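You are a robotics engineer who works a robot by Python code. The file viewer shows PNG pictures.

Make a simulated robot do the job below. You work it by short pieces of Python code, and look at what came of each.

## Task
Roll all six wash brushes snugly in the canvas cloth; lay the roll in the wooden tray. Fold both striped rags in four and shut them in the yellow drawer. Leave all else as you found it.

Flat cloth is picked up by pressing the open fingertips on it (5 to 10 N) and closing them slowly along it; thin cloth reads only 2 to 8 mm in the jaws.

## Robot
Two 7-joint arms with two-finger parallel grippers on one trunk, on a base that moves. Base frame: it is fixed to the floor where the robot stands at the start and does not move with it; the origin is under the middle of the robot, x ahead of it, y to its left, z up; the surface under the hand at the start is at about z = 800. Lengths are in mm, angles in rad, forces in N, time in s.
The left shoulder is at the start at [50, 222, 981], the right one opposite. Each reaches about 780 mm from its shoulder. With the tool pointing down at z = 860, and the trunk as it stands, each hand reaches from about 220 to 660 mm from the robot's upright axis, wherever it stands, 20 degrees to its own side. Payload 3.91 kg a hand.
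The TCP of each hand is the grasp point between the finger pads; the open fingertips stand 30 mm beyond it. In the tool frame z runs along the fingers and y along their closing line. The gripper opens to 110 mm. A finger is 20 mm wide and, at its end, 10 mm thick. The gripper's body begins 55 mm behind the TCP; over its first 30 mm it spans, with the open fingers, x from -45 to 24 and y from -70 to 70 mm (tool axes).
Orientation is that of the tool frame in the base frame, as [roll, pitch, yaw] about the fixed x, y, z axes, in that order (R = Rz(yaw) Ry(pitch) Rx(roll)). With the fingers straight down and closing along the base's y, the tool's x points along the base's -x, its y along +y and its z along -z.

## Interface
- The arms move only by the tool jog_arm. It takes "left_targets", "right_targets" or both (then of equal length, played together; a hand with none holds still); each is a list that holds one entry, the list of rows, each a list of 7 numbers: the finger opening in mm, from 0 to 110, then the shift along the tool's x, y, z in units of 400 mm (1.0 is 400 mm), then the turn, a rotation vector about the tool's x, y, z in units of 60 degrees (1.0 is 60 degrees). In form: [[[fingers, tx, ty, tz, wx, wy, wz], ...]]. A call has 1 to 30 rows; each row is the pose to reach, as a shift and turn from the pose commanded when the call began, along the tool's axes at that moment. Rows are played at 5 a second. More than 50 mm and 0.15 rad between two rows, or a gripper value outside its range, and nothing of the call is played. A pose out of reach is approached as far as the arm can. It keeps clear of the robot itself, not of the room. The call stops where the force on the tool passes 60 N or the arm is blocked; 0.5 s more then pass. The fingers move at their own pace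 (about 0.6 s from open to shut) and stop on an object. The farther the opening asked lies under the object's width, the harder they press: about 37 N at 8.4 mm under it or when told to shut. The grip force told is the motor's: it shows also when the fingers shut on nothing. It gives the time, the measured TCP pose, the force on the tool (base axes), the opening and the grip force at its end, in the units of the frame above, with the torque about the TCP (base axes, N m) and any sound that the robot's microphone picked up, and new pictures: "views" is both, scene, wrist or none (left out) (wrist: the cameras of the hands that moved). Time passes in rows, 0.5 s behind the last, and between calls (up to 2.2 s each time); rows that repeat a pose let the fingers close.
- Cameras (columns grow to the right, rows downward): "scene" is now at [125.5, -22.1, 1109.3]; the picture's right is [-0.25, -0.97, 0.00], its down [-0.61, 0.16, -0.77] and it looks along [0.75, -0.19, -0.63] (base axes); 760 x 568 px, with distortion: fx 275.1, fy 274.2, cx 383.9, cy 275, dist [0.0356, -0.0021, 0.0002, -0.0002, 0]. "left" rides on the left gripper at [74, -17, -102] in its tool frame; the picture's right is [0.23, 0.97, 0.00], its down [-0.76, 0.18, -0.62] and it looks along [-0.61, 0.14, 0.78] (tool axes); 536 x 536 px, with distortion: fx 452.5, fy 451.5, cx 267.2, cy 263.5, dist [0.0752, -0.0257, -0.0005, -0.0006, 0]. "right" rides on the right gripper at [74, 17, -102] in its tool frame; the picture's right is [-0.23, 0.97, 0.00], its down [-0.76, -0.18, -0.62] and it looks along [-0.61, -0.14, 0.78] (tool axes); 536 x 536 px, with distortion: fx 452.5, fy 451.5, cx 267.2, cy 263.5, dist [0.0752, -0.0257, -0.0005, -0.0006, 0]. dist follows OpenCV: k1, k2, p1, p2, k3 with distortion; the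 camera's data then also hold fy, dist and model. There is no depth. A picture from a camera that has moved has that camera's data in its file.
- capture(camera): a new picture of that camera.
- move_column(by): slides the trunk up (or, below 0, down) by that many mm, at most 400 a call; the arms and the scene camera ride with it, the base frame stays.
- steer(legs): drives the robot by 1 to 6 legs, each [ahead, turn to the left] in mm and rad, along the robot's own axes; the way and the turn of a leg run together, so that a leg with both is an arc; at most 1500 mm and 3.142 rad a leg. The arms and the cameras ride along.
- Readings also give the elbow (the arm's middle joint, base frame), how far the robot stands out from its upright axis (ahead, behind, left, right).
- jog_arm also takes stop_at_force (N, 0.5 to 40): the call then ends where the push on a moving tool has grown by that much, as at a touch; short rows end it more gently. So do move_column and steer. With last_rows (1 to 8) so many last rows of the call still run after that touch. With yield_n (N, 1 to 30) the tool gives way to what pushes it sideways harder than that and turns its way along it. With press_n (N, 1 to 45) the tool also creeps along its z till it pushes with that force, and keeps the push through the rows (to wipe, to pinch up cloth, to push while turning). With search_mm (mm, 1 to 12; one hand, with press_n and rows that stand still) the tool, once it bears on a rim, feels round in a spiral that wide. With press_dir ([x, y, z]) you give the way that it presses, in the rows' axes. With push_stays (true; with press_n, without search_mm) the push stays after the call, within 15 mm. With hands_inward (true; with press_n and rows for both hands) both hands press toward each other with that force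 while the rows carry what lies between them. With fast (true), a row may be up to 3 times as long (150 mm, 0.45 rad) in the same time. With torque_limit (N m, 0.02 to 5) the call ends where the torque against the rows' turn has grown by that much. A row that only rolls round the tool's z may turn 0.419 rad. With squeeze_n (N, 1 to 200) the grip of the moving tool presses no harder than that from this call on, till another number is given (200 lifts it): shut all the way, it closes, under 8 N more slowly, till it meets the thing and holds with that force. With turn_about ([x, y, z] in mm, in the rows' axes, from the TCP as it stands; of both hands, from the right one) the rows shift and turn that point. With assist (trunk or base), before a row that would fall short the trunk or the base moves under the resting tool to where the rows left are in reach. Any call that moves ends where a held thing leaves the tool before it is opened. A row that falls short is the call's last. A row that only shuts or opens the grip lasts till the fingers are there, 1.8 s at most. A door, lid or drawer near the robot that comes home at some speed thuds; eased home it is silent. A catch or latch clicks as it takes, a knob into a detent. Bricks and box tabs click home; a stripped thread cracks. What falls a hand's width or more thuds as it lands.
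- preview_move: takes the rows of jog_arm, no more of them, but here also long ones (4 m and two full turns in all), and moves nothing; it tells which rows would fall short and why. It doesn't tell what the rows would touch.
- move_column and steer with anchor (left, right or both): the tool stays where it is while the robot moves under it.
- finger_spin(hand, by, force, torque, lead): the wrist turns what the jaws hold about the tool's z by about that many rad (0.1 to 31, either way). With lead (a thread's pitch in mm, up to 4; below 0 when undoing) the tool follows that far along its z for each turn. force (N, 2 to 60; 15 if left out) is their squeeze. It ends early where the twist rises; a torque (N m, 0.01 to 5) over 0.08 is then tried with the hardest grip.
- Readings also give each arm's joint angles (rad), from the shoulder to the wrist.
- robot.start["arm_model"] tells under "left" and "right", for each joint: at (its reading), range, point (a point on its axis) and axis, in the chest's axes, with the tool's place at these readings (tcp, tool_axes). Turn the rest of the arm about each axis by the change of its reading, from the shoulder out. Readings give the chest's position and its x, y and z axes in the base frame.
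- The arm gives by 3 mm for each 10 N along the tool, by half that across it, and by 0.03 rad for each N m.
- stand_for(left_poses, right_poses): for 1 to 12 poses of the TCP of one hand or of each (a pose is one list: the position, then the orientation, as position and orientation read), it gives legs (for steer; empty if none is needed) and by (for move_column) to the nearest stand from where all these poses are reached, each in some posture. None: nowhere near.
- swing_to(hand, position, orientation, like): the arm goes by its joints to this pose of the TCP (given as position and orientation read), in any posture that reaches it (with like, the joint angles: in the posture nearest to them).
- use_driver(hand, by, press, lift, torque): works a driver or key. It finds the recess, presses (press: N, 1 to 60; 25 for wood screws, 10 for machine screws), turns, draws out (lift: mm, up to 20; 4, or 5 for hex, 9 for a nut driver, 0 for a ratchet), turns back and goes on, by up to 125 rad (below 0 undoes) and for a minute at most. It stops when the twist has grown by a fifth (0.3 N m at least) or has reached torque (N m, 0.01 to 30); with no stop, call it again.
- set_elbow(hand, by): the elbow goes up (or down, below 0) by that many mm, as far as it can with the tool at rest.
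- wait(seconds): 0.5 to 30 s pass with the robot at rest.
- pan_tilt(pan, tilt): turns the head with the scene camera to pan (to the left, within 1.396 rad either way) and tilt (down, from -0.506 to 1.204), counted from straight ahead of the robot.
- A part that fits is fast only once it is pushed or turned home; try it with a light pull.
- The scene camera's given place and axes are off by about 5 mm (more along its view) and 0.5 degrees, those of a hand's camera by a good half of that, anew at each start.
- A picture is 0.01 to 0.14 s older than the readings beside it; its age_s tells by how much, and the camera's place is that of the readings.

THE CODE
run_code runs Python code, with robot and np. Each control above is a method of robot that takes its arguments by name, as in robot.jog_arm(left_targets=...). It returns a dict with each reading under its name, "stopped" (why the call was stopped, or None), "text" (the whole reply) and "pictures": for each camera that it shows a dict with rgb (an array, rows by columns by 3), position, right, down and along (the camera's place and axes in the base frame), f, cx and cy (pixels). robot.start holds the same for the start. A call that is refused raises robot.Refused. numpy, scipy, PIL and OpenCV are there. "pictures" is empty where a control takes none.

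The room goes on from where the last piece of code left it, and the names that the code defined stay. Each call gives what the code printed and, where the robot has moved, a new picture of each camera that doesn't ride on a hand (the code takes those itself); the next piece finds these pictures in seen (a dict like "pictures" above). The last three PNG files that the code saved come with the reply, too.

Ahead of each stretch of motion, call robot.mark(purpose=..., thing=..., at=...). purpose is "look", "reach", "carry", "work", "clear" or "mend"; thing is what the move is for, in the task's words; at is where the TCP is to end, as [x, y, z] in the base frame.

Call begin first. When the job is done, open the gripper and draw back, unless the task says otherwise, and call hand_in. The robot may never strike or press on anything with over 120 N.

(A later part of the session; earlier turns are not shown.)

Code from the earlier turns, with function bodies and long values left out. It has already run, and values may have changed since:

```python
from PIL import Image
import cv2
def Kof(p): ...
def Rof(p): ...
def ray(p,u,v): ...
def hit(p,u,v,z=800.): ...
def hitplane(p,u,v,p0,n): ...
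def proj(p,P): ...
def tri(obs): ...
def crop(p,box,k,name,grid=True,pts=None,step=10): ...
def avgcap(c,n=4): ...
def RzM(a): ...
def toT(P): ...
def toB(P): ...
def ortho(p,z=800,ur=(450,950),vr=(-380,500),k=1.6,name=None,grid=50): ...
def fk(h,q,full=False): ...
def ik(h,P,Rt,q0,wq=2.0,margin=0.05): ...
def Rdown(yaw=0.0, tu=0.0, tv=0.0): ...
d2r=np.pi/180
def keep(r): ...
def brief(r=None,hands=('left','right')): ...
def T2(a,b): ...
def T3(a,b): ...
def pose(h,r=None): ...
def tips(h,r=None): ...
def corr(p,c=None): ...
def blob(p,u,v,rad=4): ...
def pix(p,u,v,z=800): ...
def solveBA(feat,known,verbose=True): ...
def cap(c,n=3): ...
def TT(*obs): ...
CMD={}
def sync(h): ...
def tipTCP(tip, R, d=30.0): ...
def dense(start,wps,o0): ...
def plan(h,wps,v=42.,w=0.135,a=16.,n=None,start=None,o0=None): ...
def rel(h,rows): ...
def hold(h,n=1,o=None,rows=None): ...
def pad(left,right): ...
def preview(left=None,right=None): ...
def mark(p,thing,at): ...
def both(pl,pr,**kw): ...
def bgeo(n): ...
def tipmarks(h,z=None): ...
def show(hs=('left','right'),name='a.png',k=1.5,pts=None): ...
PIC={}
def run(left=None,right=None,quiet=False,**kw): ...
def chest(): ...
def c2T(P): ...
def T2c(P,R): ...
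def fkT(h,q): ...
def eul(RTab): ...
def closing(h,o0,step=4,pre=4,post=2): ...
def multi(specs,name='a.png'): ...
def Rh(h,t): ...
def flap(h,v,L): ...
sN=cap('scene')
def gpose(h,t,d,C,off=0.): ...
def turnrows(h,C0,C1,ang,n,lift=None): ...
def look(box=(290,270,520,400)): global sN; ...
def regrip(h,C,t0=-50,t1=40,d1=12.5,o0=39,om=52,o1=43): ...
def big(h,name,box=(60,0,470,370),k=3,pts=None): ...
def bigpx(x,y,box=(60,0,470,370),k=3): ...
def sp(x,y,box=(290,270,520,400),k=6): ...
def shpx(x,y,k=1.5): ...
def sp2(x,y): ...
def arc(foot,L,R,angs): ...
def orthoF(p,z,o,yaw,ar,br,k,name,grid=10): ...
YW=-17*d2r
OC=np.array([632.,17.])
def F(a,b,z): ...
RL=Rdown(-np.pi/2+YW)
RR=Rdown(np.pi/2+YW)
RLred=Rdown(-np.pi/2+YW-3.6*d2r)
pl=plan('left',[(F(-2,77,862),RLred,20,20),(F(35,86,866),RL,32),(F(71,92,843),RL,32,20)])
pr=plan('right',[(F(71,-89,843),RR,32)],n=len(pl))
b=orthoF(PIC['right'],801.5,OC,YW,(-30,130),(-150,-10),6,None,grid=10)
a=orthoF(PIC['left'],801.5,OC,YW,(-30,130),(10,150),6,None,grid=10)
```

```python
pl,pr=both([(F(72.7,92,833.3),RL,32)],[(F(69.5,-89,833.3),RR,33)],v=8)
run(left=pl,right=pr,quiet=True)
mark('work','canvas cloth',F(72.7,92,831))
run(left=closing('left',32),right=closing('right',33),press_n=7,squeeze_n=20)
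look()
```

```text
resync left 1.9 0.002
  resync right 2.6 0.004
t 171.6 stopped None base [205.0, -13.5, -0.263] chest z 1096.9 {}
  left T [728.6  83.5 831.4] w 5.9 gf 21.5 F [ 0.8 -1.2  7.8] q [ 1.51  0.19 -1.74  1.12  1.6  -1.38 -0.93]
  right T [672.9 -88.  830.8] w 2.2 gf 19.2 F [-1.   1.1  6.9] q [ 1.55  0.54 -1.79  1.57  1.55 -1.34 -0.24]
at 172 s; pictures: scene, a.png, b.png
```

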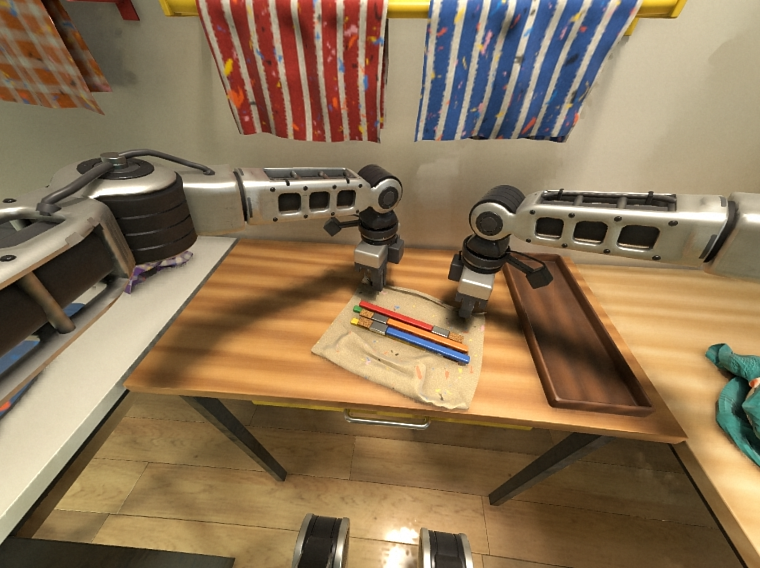

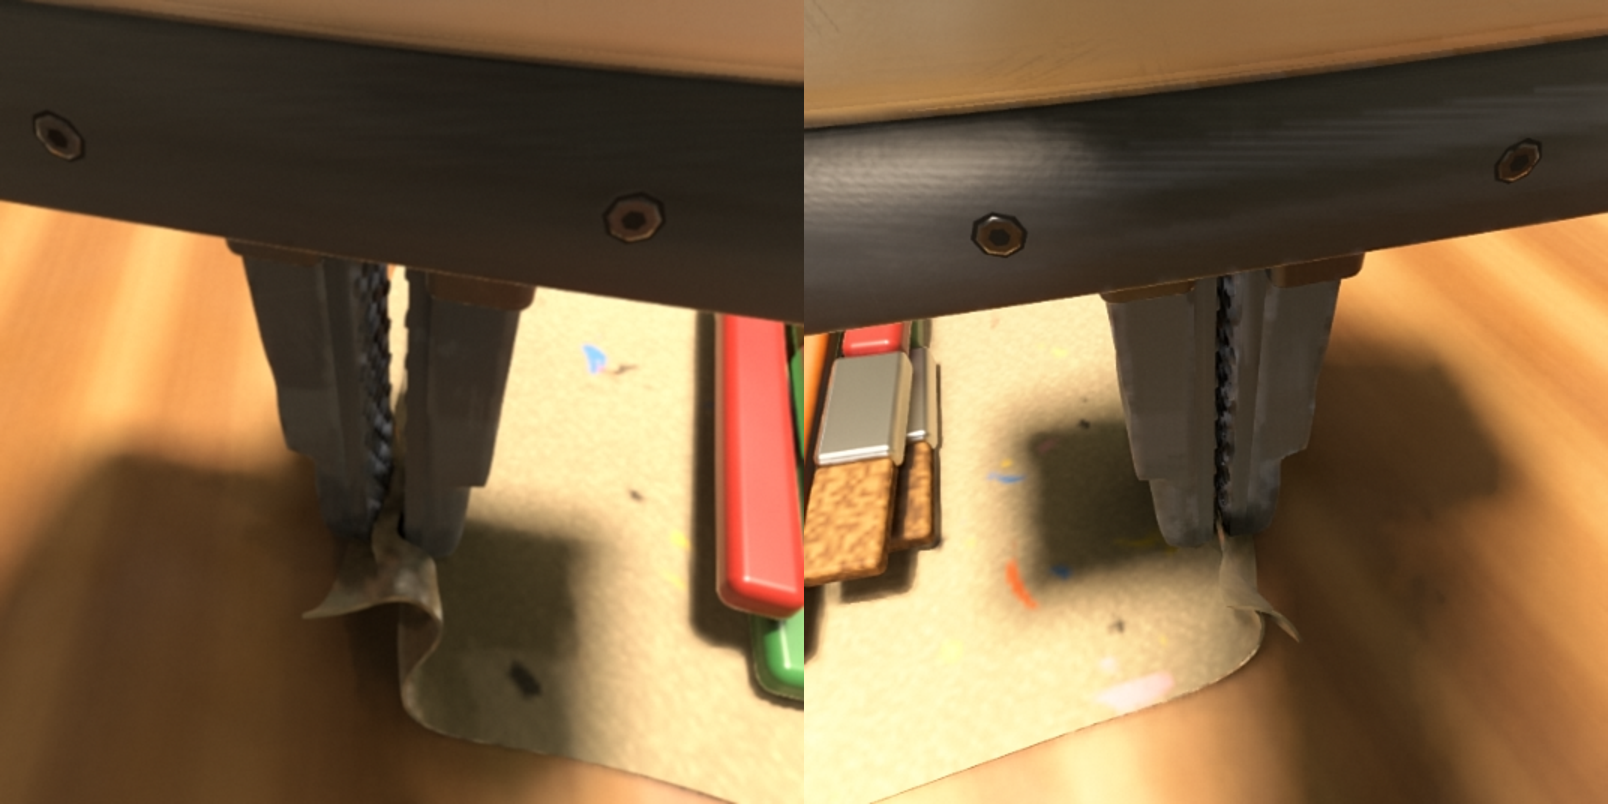

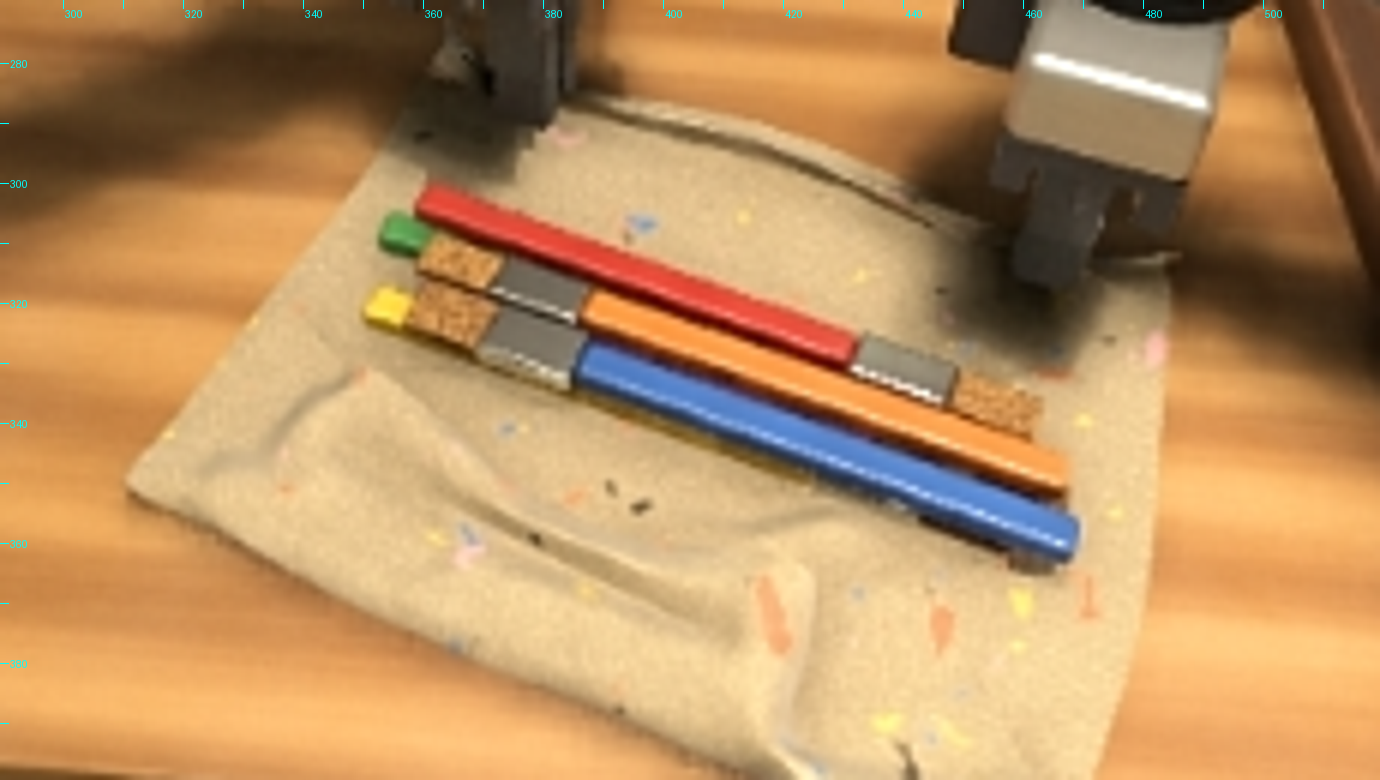

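```python
orthoF(sN,818.7,OC,YW,(-130,90),(-150,150),5,'a.png',grid=10)
b=orthoF(PIC['right'],801.5,OC,YW,(-30,110),(-150,-10),6,None,grid=10)
a=orthoF(PIC['left'],801.5,OC,YW,(-30,110),(10,150),6,None,grid=10)
Image.fromarray(np.hstack([a,b])).save('c.png')
def toF(P):
    d=np.asarray(P)[:2]-np.array(OC); return np.array([d@[np.cos(YW),np.sin(YW)], d@[-np.sin(YW),np.cos(YW)], P[2]]).round(1)
print(toF(CMD['left'][0]),toF(CMD['right'][0]))
```

```text
[ 73.   91.8 831.4] [ 69.8 -88.5 830.8]
at 172 s; pictures: a.png, c.png
```

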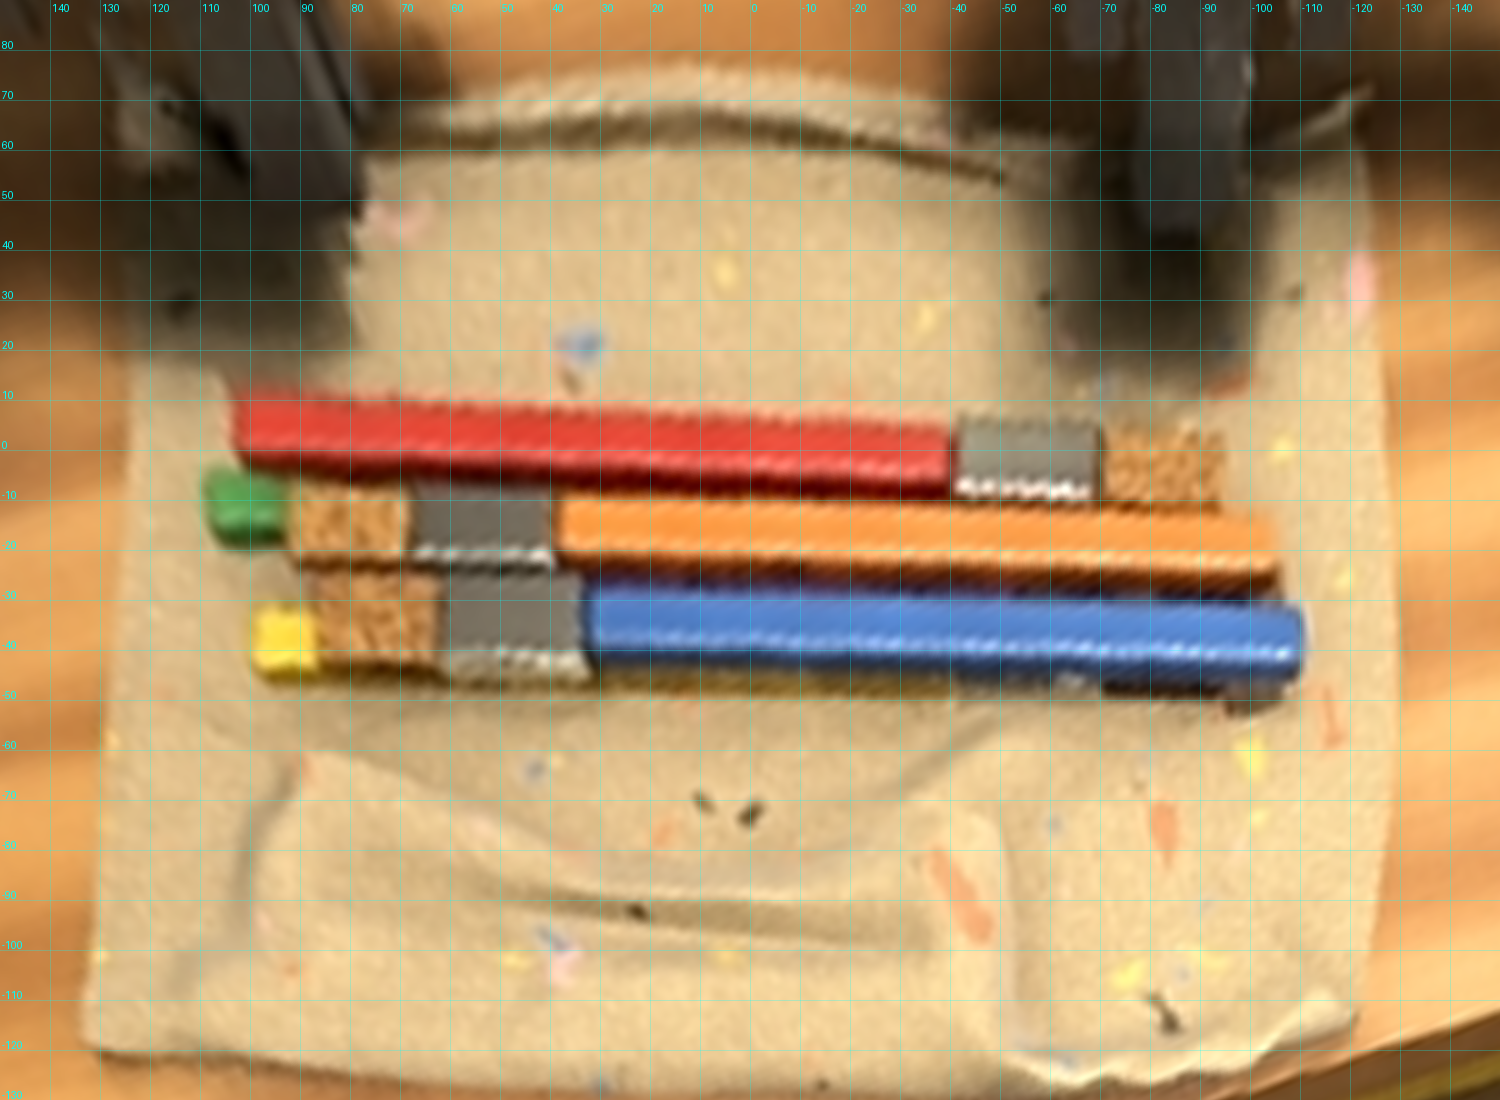

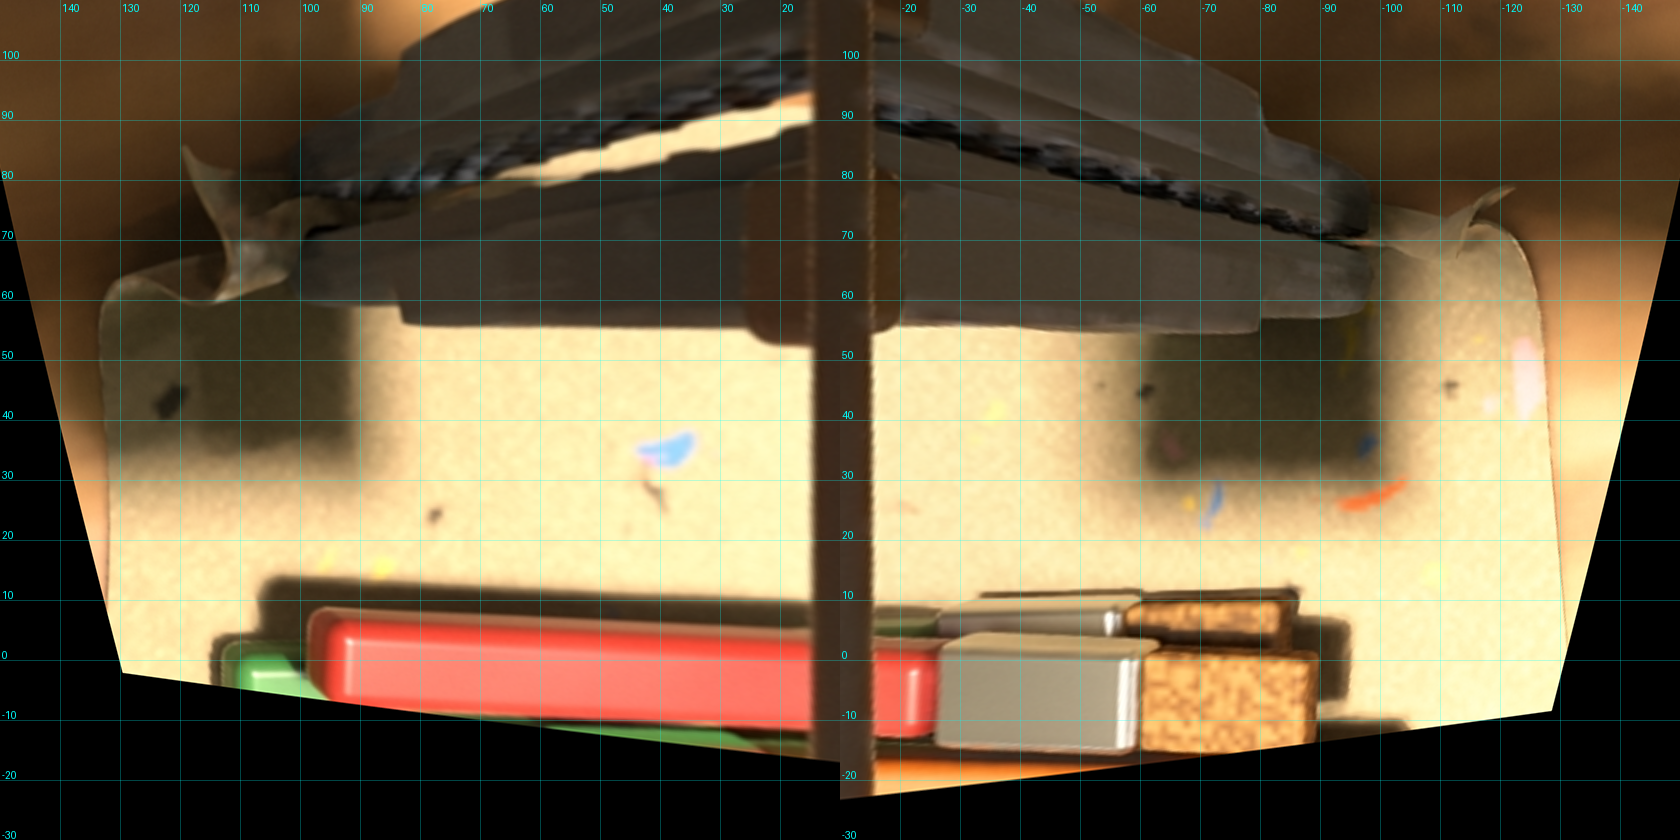

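```python
def RF(h,t,dy=0.): return RzM(YW)@Rdown((-np.pi/2 if h=='left' else np.pi/2)+dy,t*d2r)
def wpF(h,a,b,z,t,o,*v):
    R=RF(h,t); return (tipTCP(F(a,b,z),R),R,o,*v)
path=[(67,815,0),(57,834,4),(37,852,12),(9,860,24),(-12,855,34),(-27,842,42),(-35,830,46)]
pl,pr=both([wpF('left',a+1,92,z,t,0) for a,z,t in path],[wpF('right',a-1,-88.5,z,t,0) for a,z,t in path],v=14,w=0.09)
preview(left=pl,right=pr)
```

```text
13 rows: every row is in reach
at 172 s; pictures: scene
```

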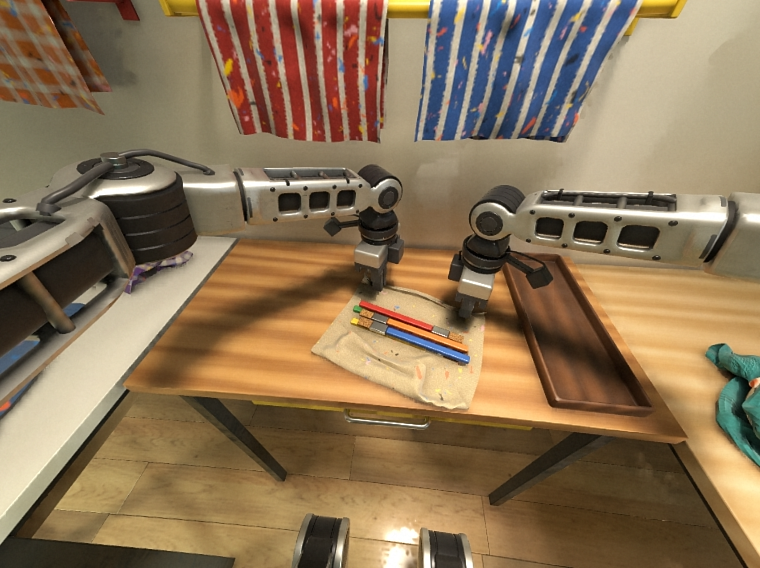

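```python
mark('work','canvas cloth',pl[-1][0])
run(left=pl,right=pr)
look()
```

```text
t 174.6 stopped None base [205.0, -13.5, -0.263] chest z 1095.4 {}
  left T [605.7 121.9 847.8] w 5.6 gf 20.5 F [ 3.2 -1.3  1.8] q [ 1.45  0.7  -1.94  2.31  0.36 -1.27  0.06]
  right T [550.8 -50.9 847.4] w 2.2 gf 19.1 F [ 0.4 -0.1  1.1] q [ 1.59  0.28 -2.08  2.33  0.7  -1.81  0.86]
at 175 s; pictures: scene, a.png, b.png
```

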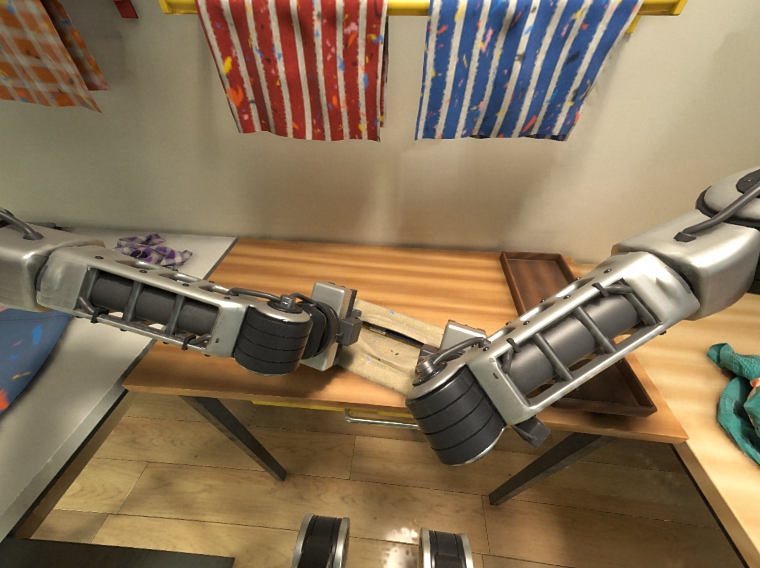

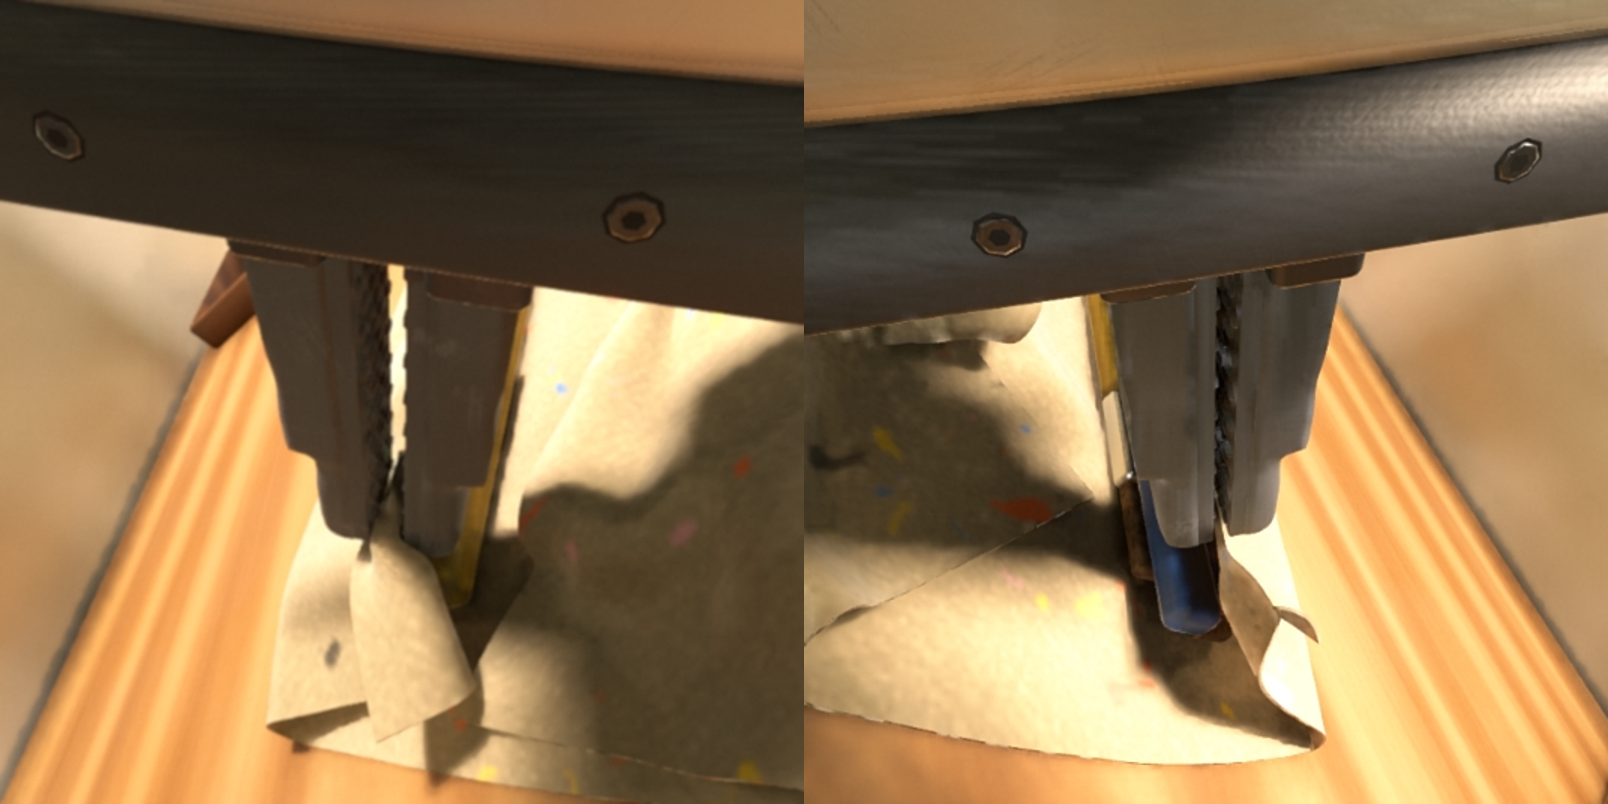

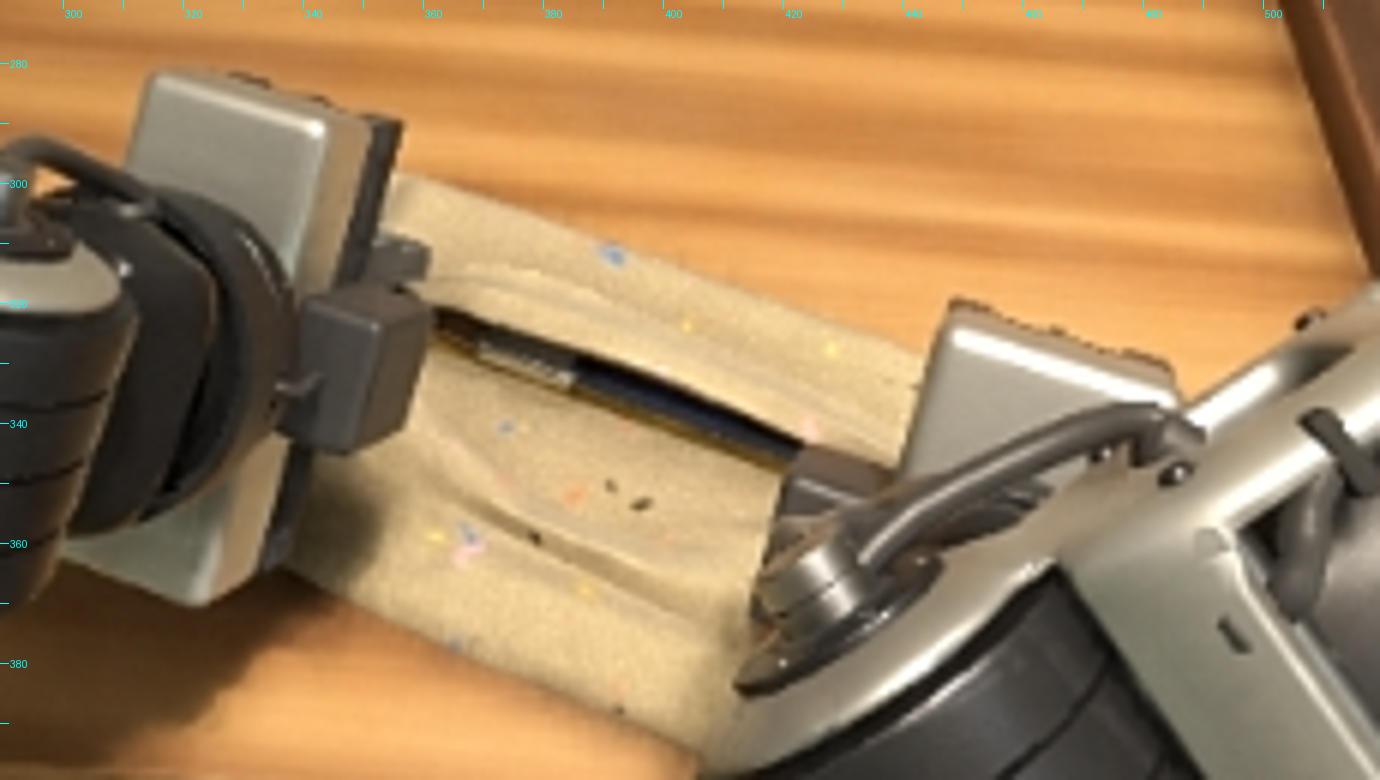

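```python
sF1=sN; pLf=PIC['left']; pRf=PIC['right']
pl,pr=both([wpF('left',-42,92,829,46,0)],[wpF('right',-45,-88.5,828,46,0)],v=5)
run(left=pl,right=pr,quiet=True)
mark('clear','canvas cloth',pl[-1][0])
run(left=hold('left',1,16),right=hold('right',1,15))
look()
```

```text
t 175.9 stopped None base [205.0, -13.5, -0.263] chest z 1095.3 {}
  left T [598.1 123.5 846.2] w 15.8 gf 0.1 F [ 2.9 -0.8  0.4] q [ 1.44  0.7  -1.94  2.34  0.35 -1.29  0.07]
  right T [542.1 -49.  845.4] w 15.2 gf 0.2 F [ 0.   0.7 -0.1] q [ 1.58  0.26 -2.08  2.34  0.7  -1.84  0.89]
at 176 s; pictures: scene, a.png, b.png
```

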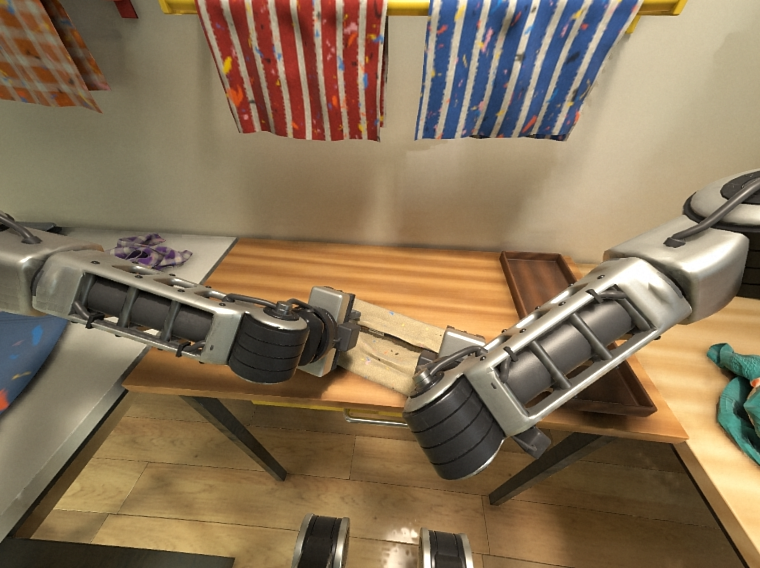

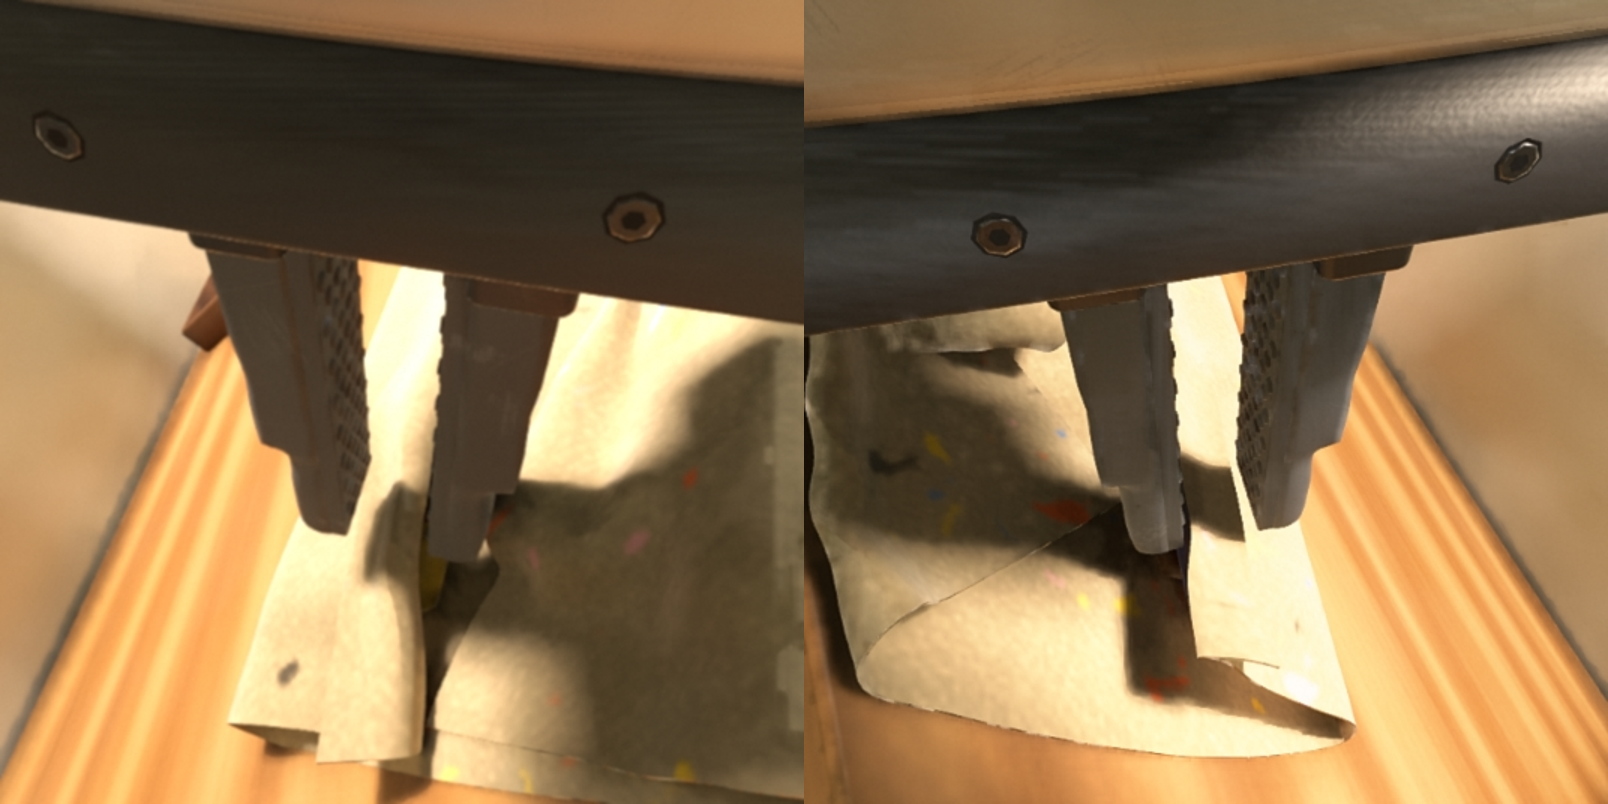

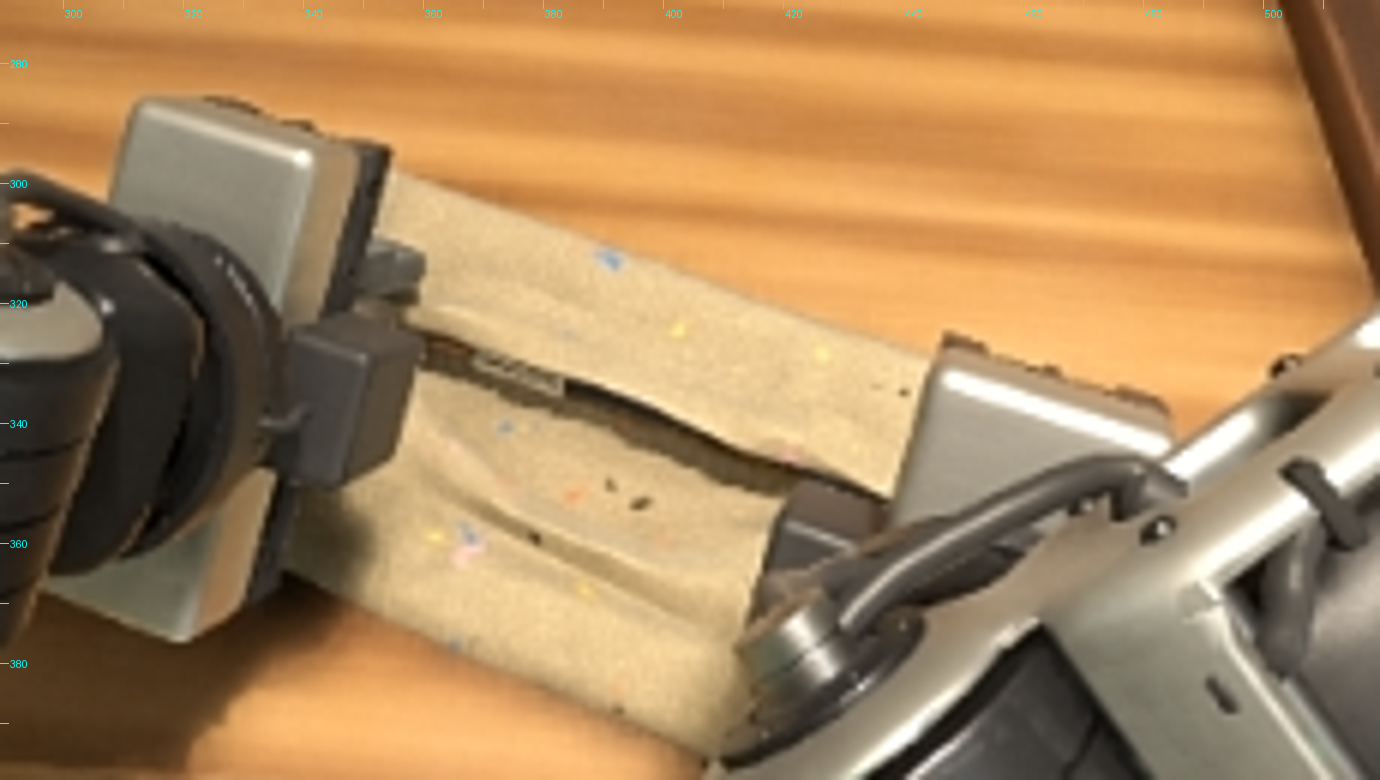

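```python
def enh(im,g=0.6):
    a=np.asarray(im).astype(float)/255; l=a.mean(2,keepdims=True)
    bl=cv2.GaussianBlur(l[...,0],(0,0),25)[...,None]
    return (np.clip(a/(bl+0.03)*0.62,0,1)*255).astype(np.uint8)
b=orthoF(pRf,804,OC,YW,(-135,-30),(-140,0),6,None,grid=10)
a=orthoF(pLf,804,OC,YW,(-135,-30),(0,145),6,None,grid=10)
s=orthoF(sF1,804,OC,YW,(-135,-30),(-140,145),6,None,grid=10)
Image.fromarray(np.vstack([enh(np.hstack([a,b])),s])).save('a.png')
```

```text
at 176 s; pictures: a.png
```

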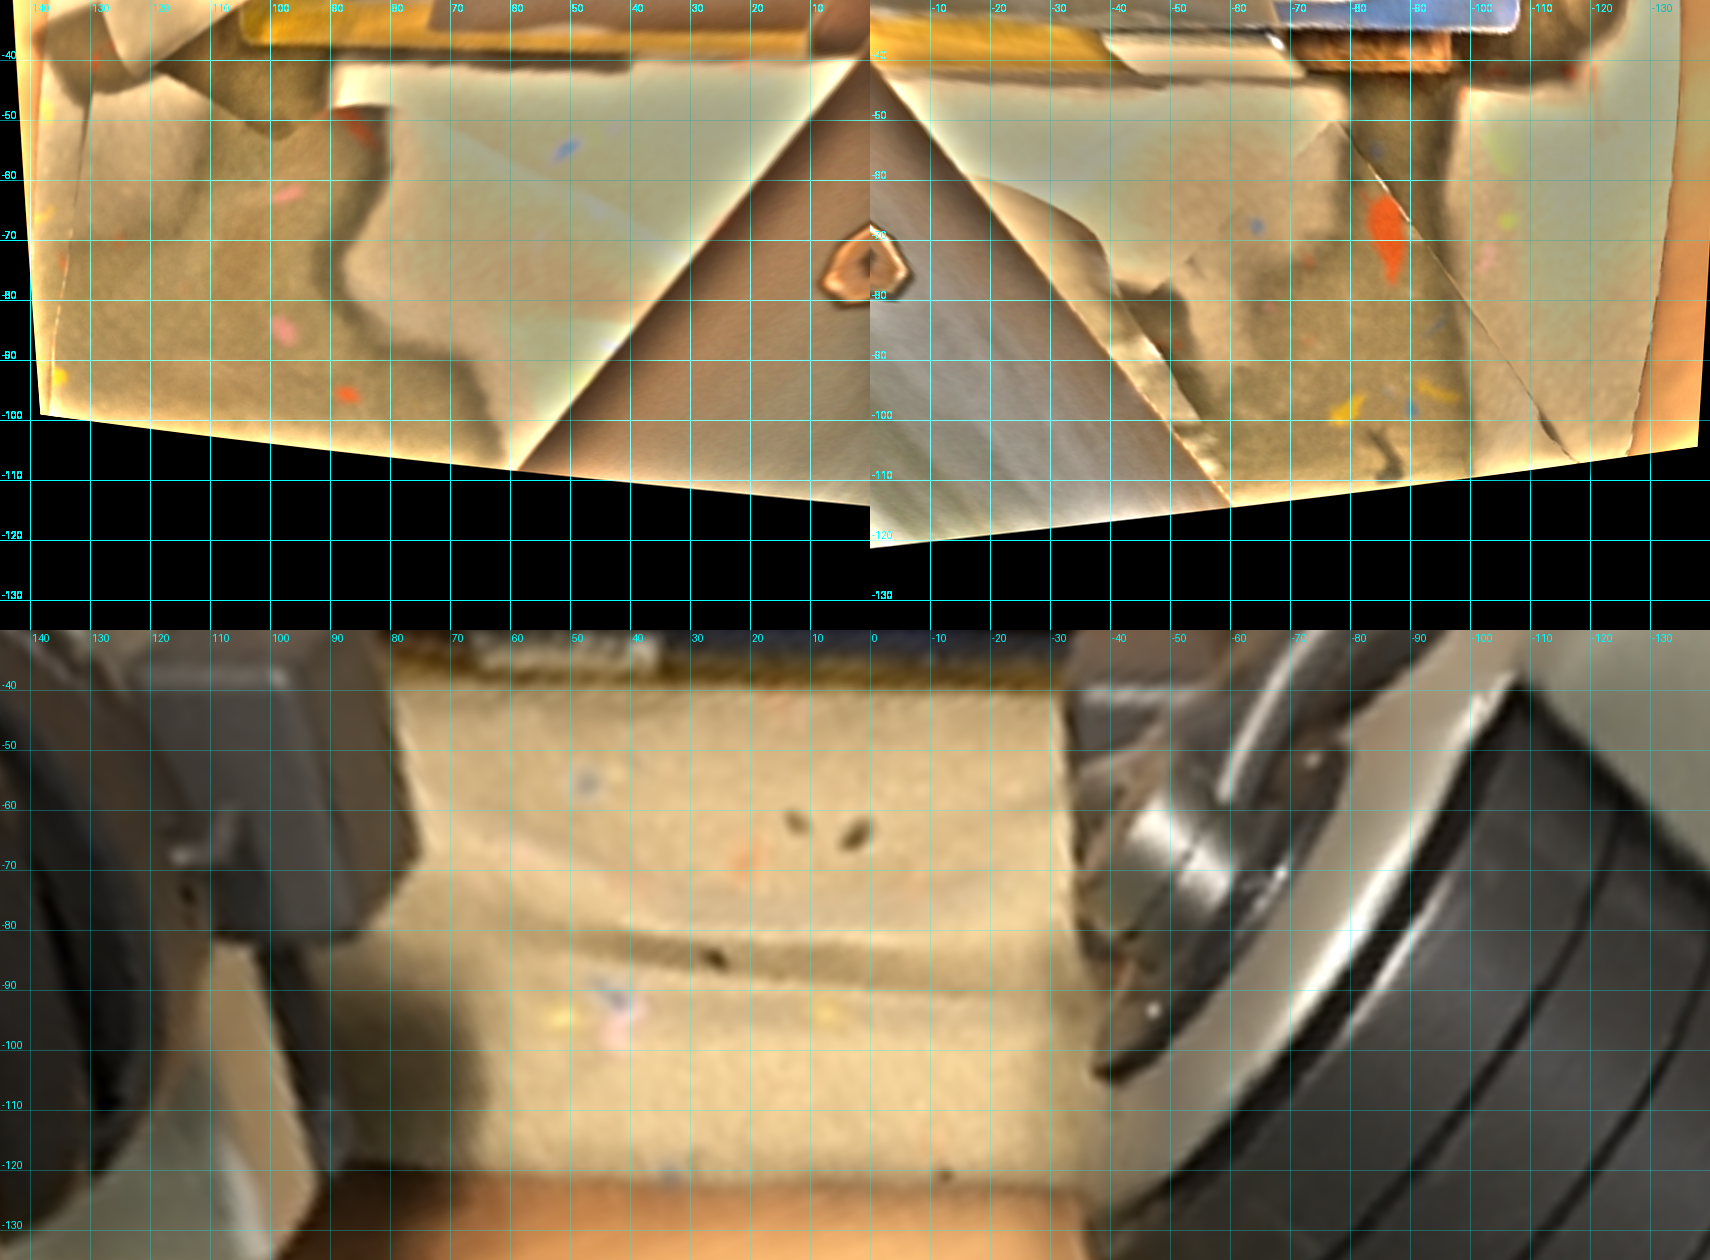

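```python
R0=Rdown(YW)
def back(h,d): P,R=CMD[h]; return P-R[:,2]*d
pl,pr=both([(back('left',20),CMD['left'][1],16,14),(F(-80,100,880),RF('left',22,0.5),30),(F(-68,96,866),R0,34)],
           [(back('right',20),CMD['right'][1],15,14),(F(-88,-72,880),RF('right',22,-0.5),30),(F(-84,-48,866),R0,34)])
preview(left=pl,right=pr)
```

```text
18 rows: every row is in reach
at 176 s; pictures: scene
```

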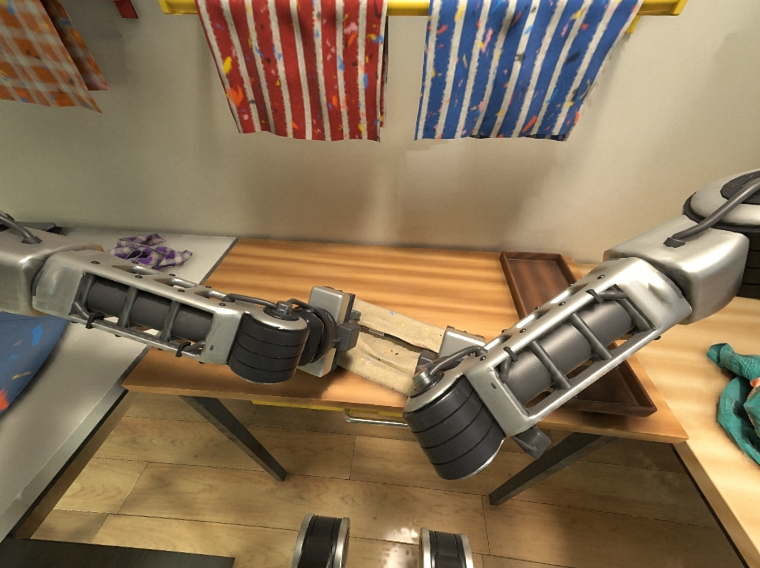

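```python
mark('reach','canvas cloth',F(-68,96,866))
run(left=pl,right=pr)
look()
b=orthoF(PIC['right'],810,OC,YW,(-135,30),(-130,20),5,None,grid=10)
a=orthoF(PIC['left'],810,OC,YW,(-135,30),(20,170),5,None,grid=10)
Image.fromarray(np.hstack([a,b])).save('c.png')
```

```text
t 180.0 stopped None base [205.0, -13.5, -0.263] chest z 1097.4 {}
  left T [595.  128.5 862.4] w 33.8 gf 0.0 F [ 0.5  0.6 -0.2] q [ 1.46  0.56 -1.59  1.9   1.46 -1.53  1.04]
  right T [537.   -5.4 861.9] w 34.1 gf 0.0 F [-1.4 -1.   0.3] q [ 1.47  0.44 -1.63  2.03  1.44 -1.53  1.89]
at 180 s; pictures: scene, a.png, b.png, c.png
```

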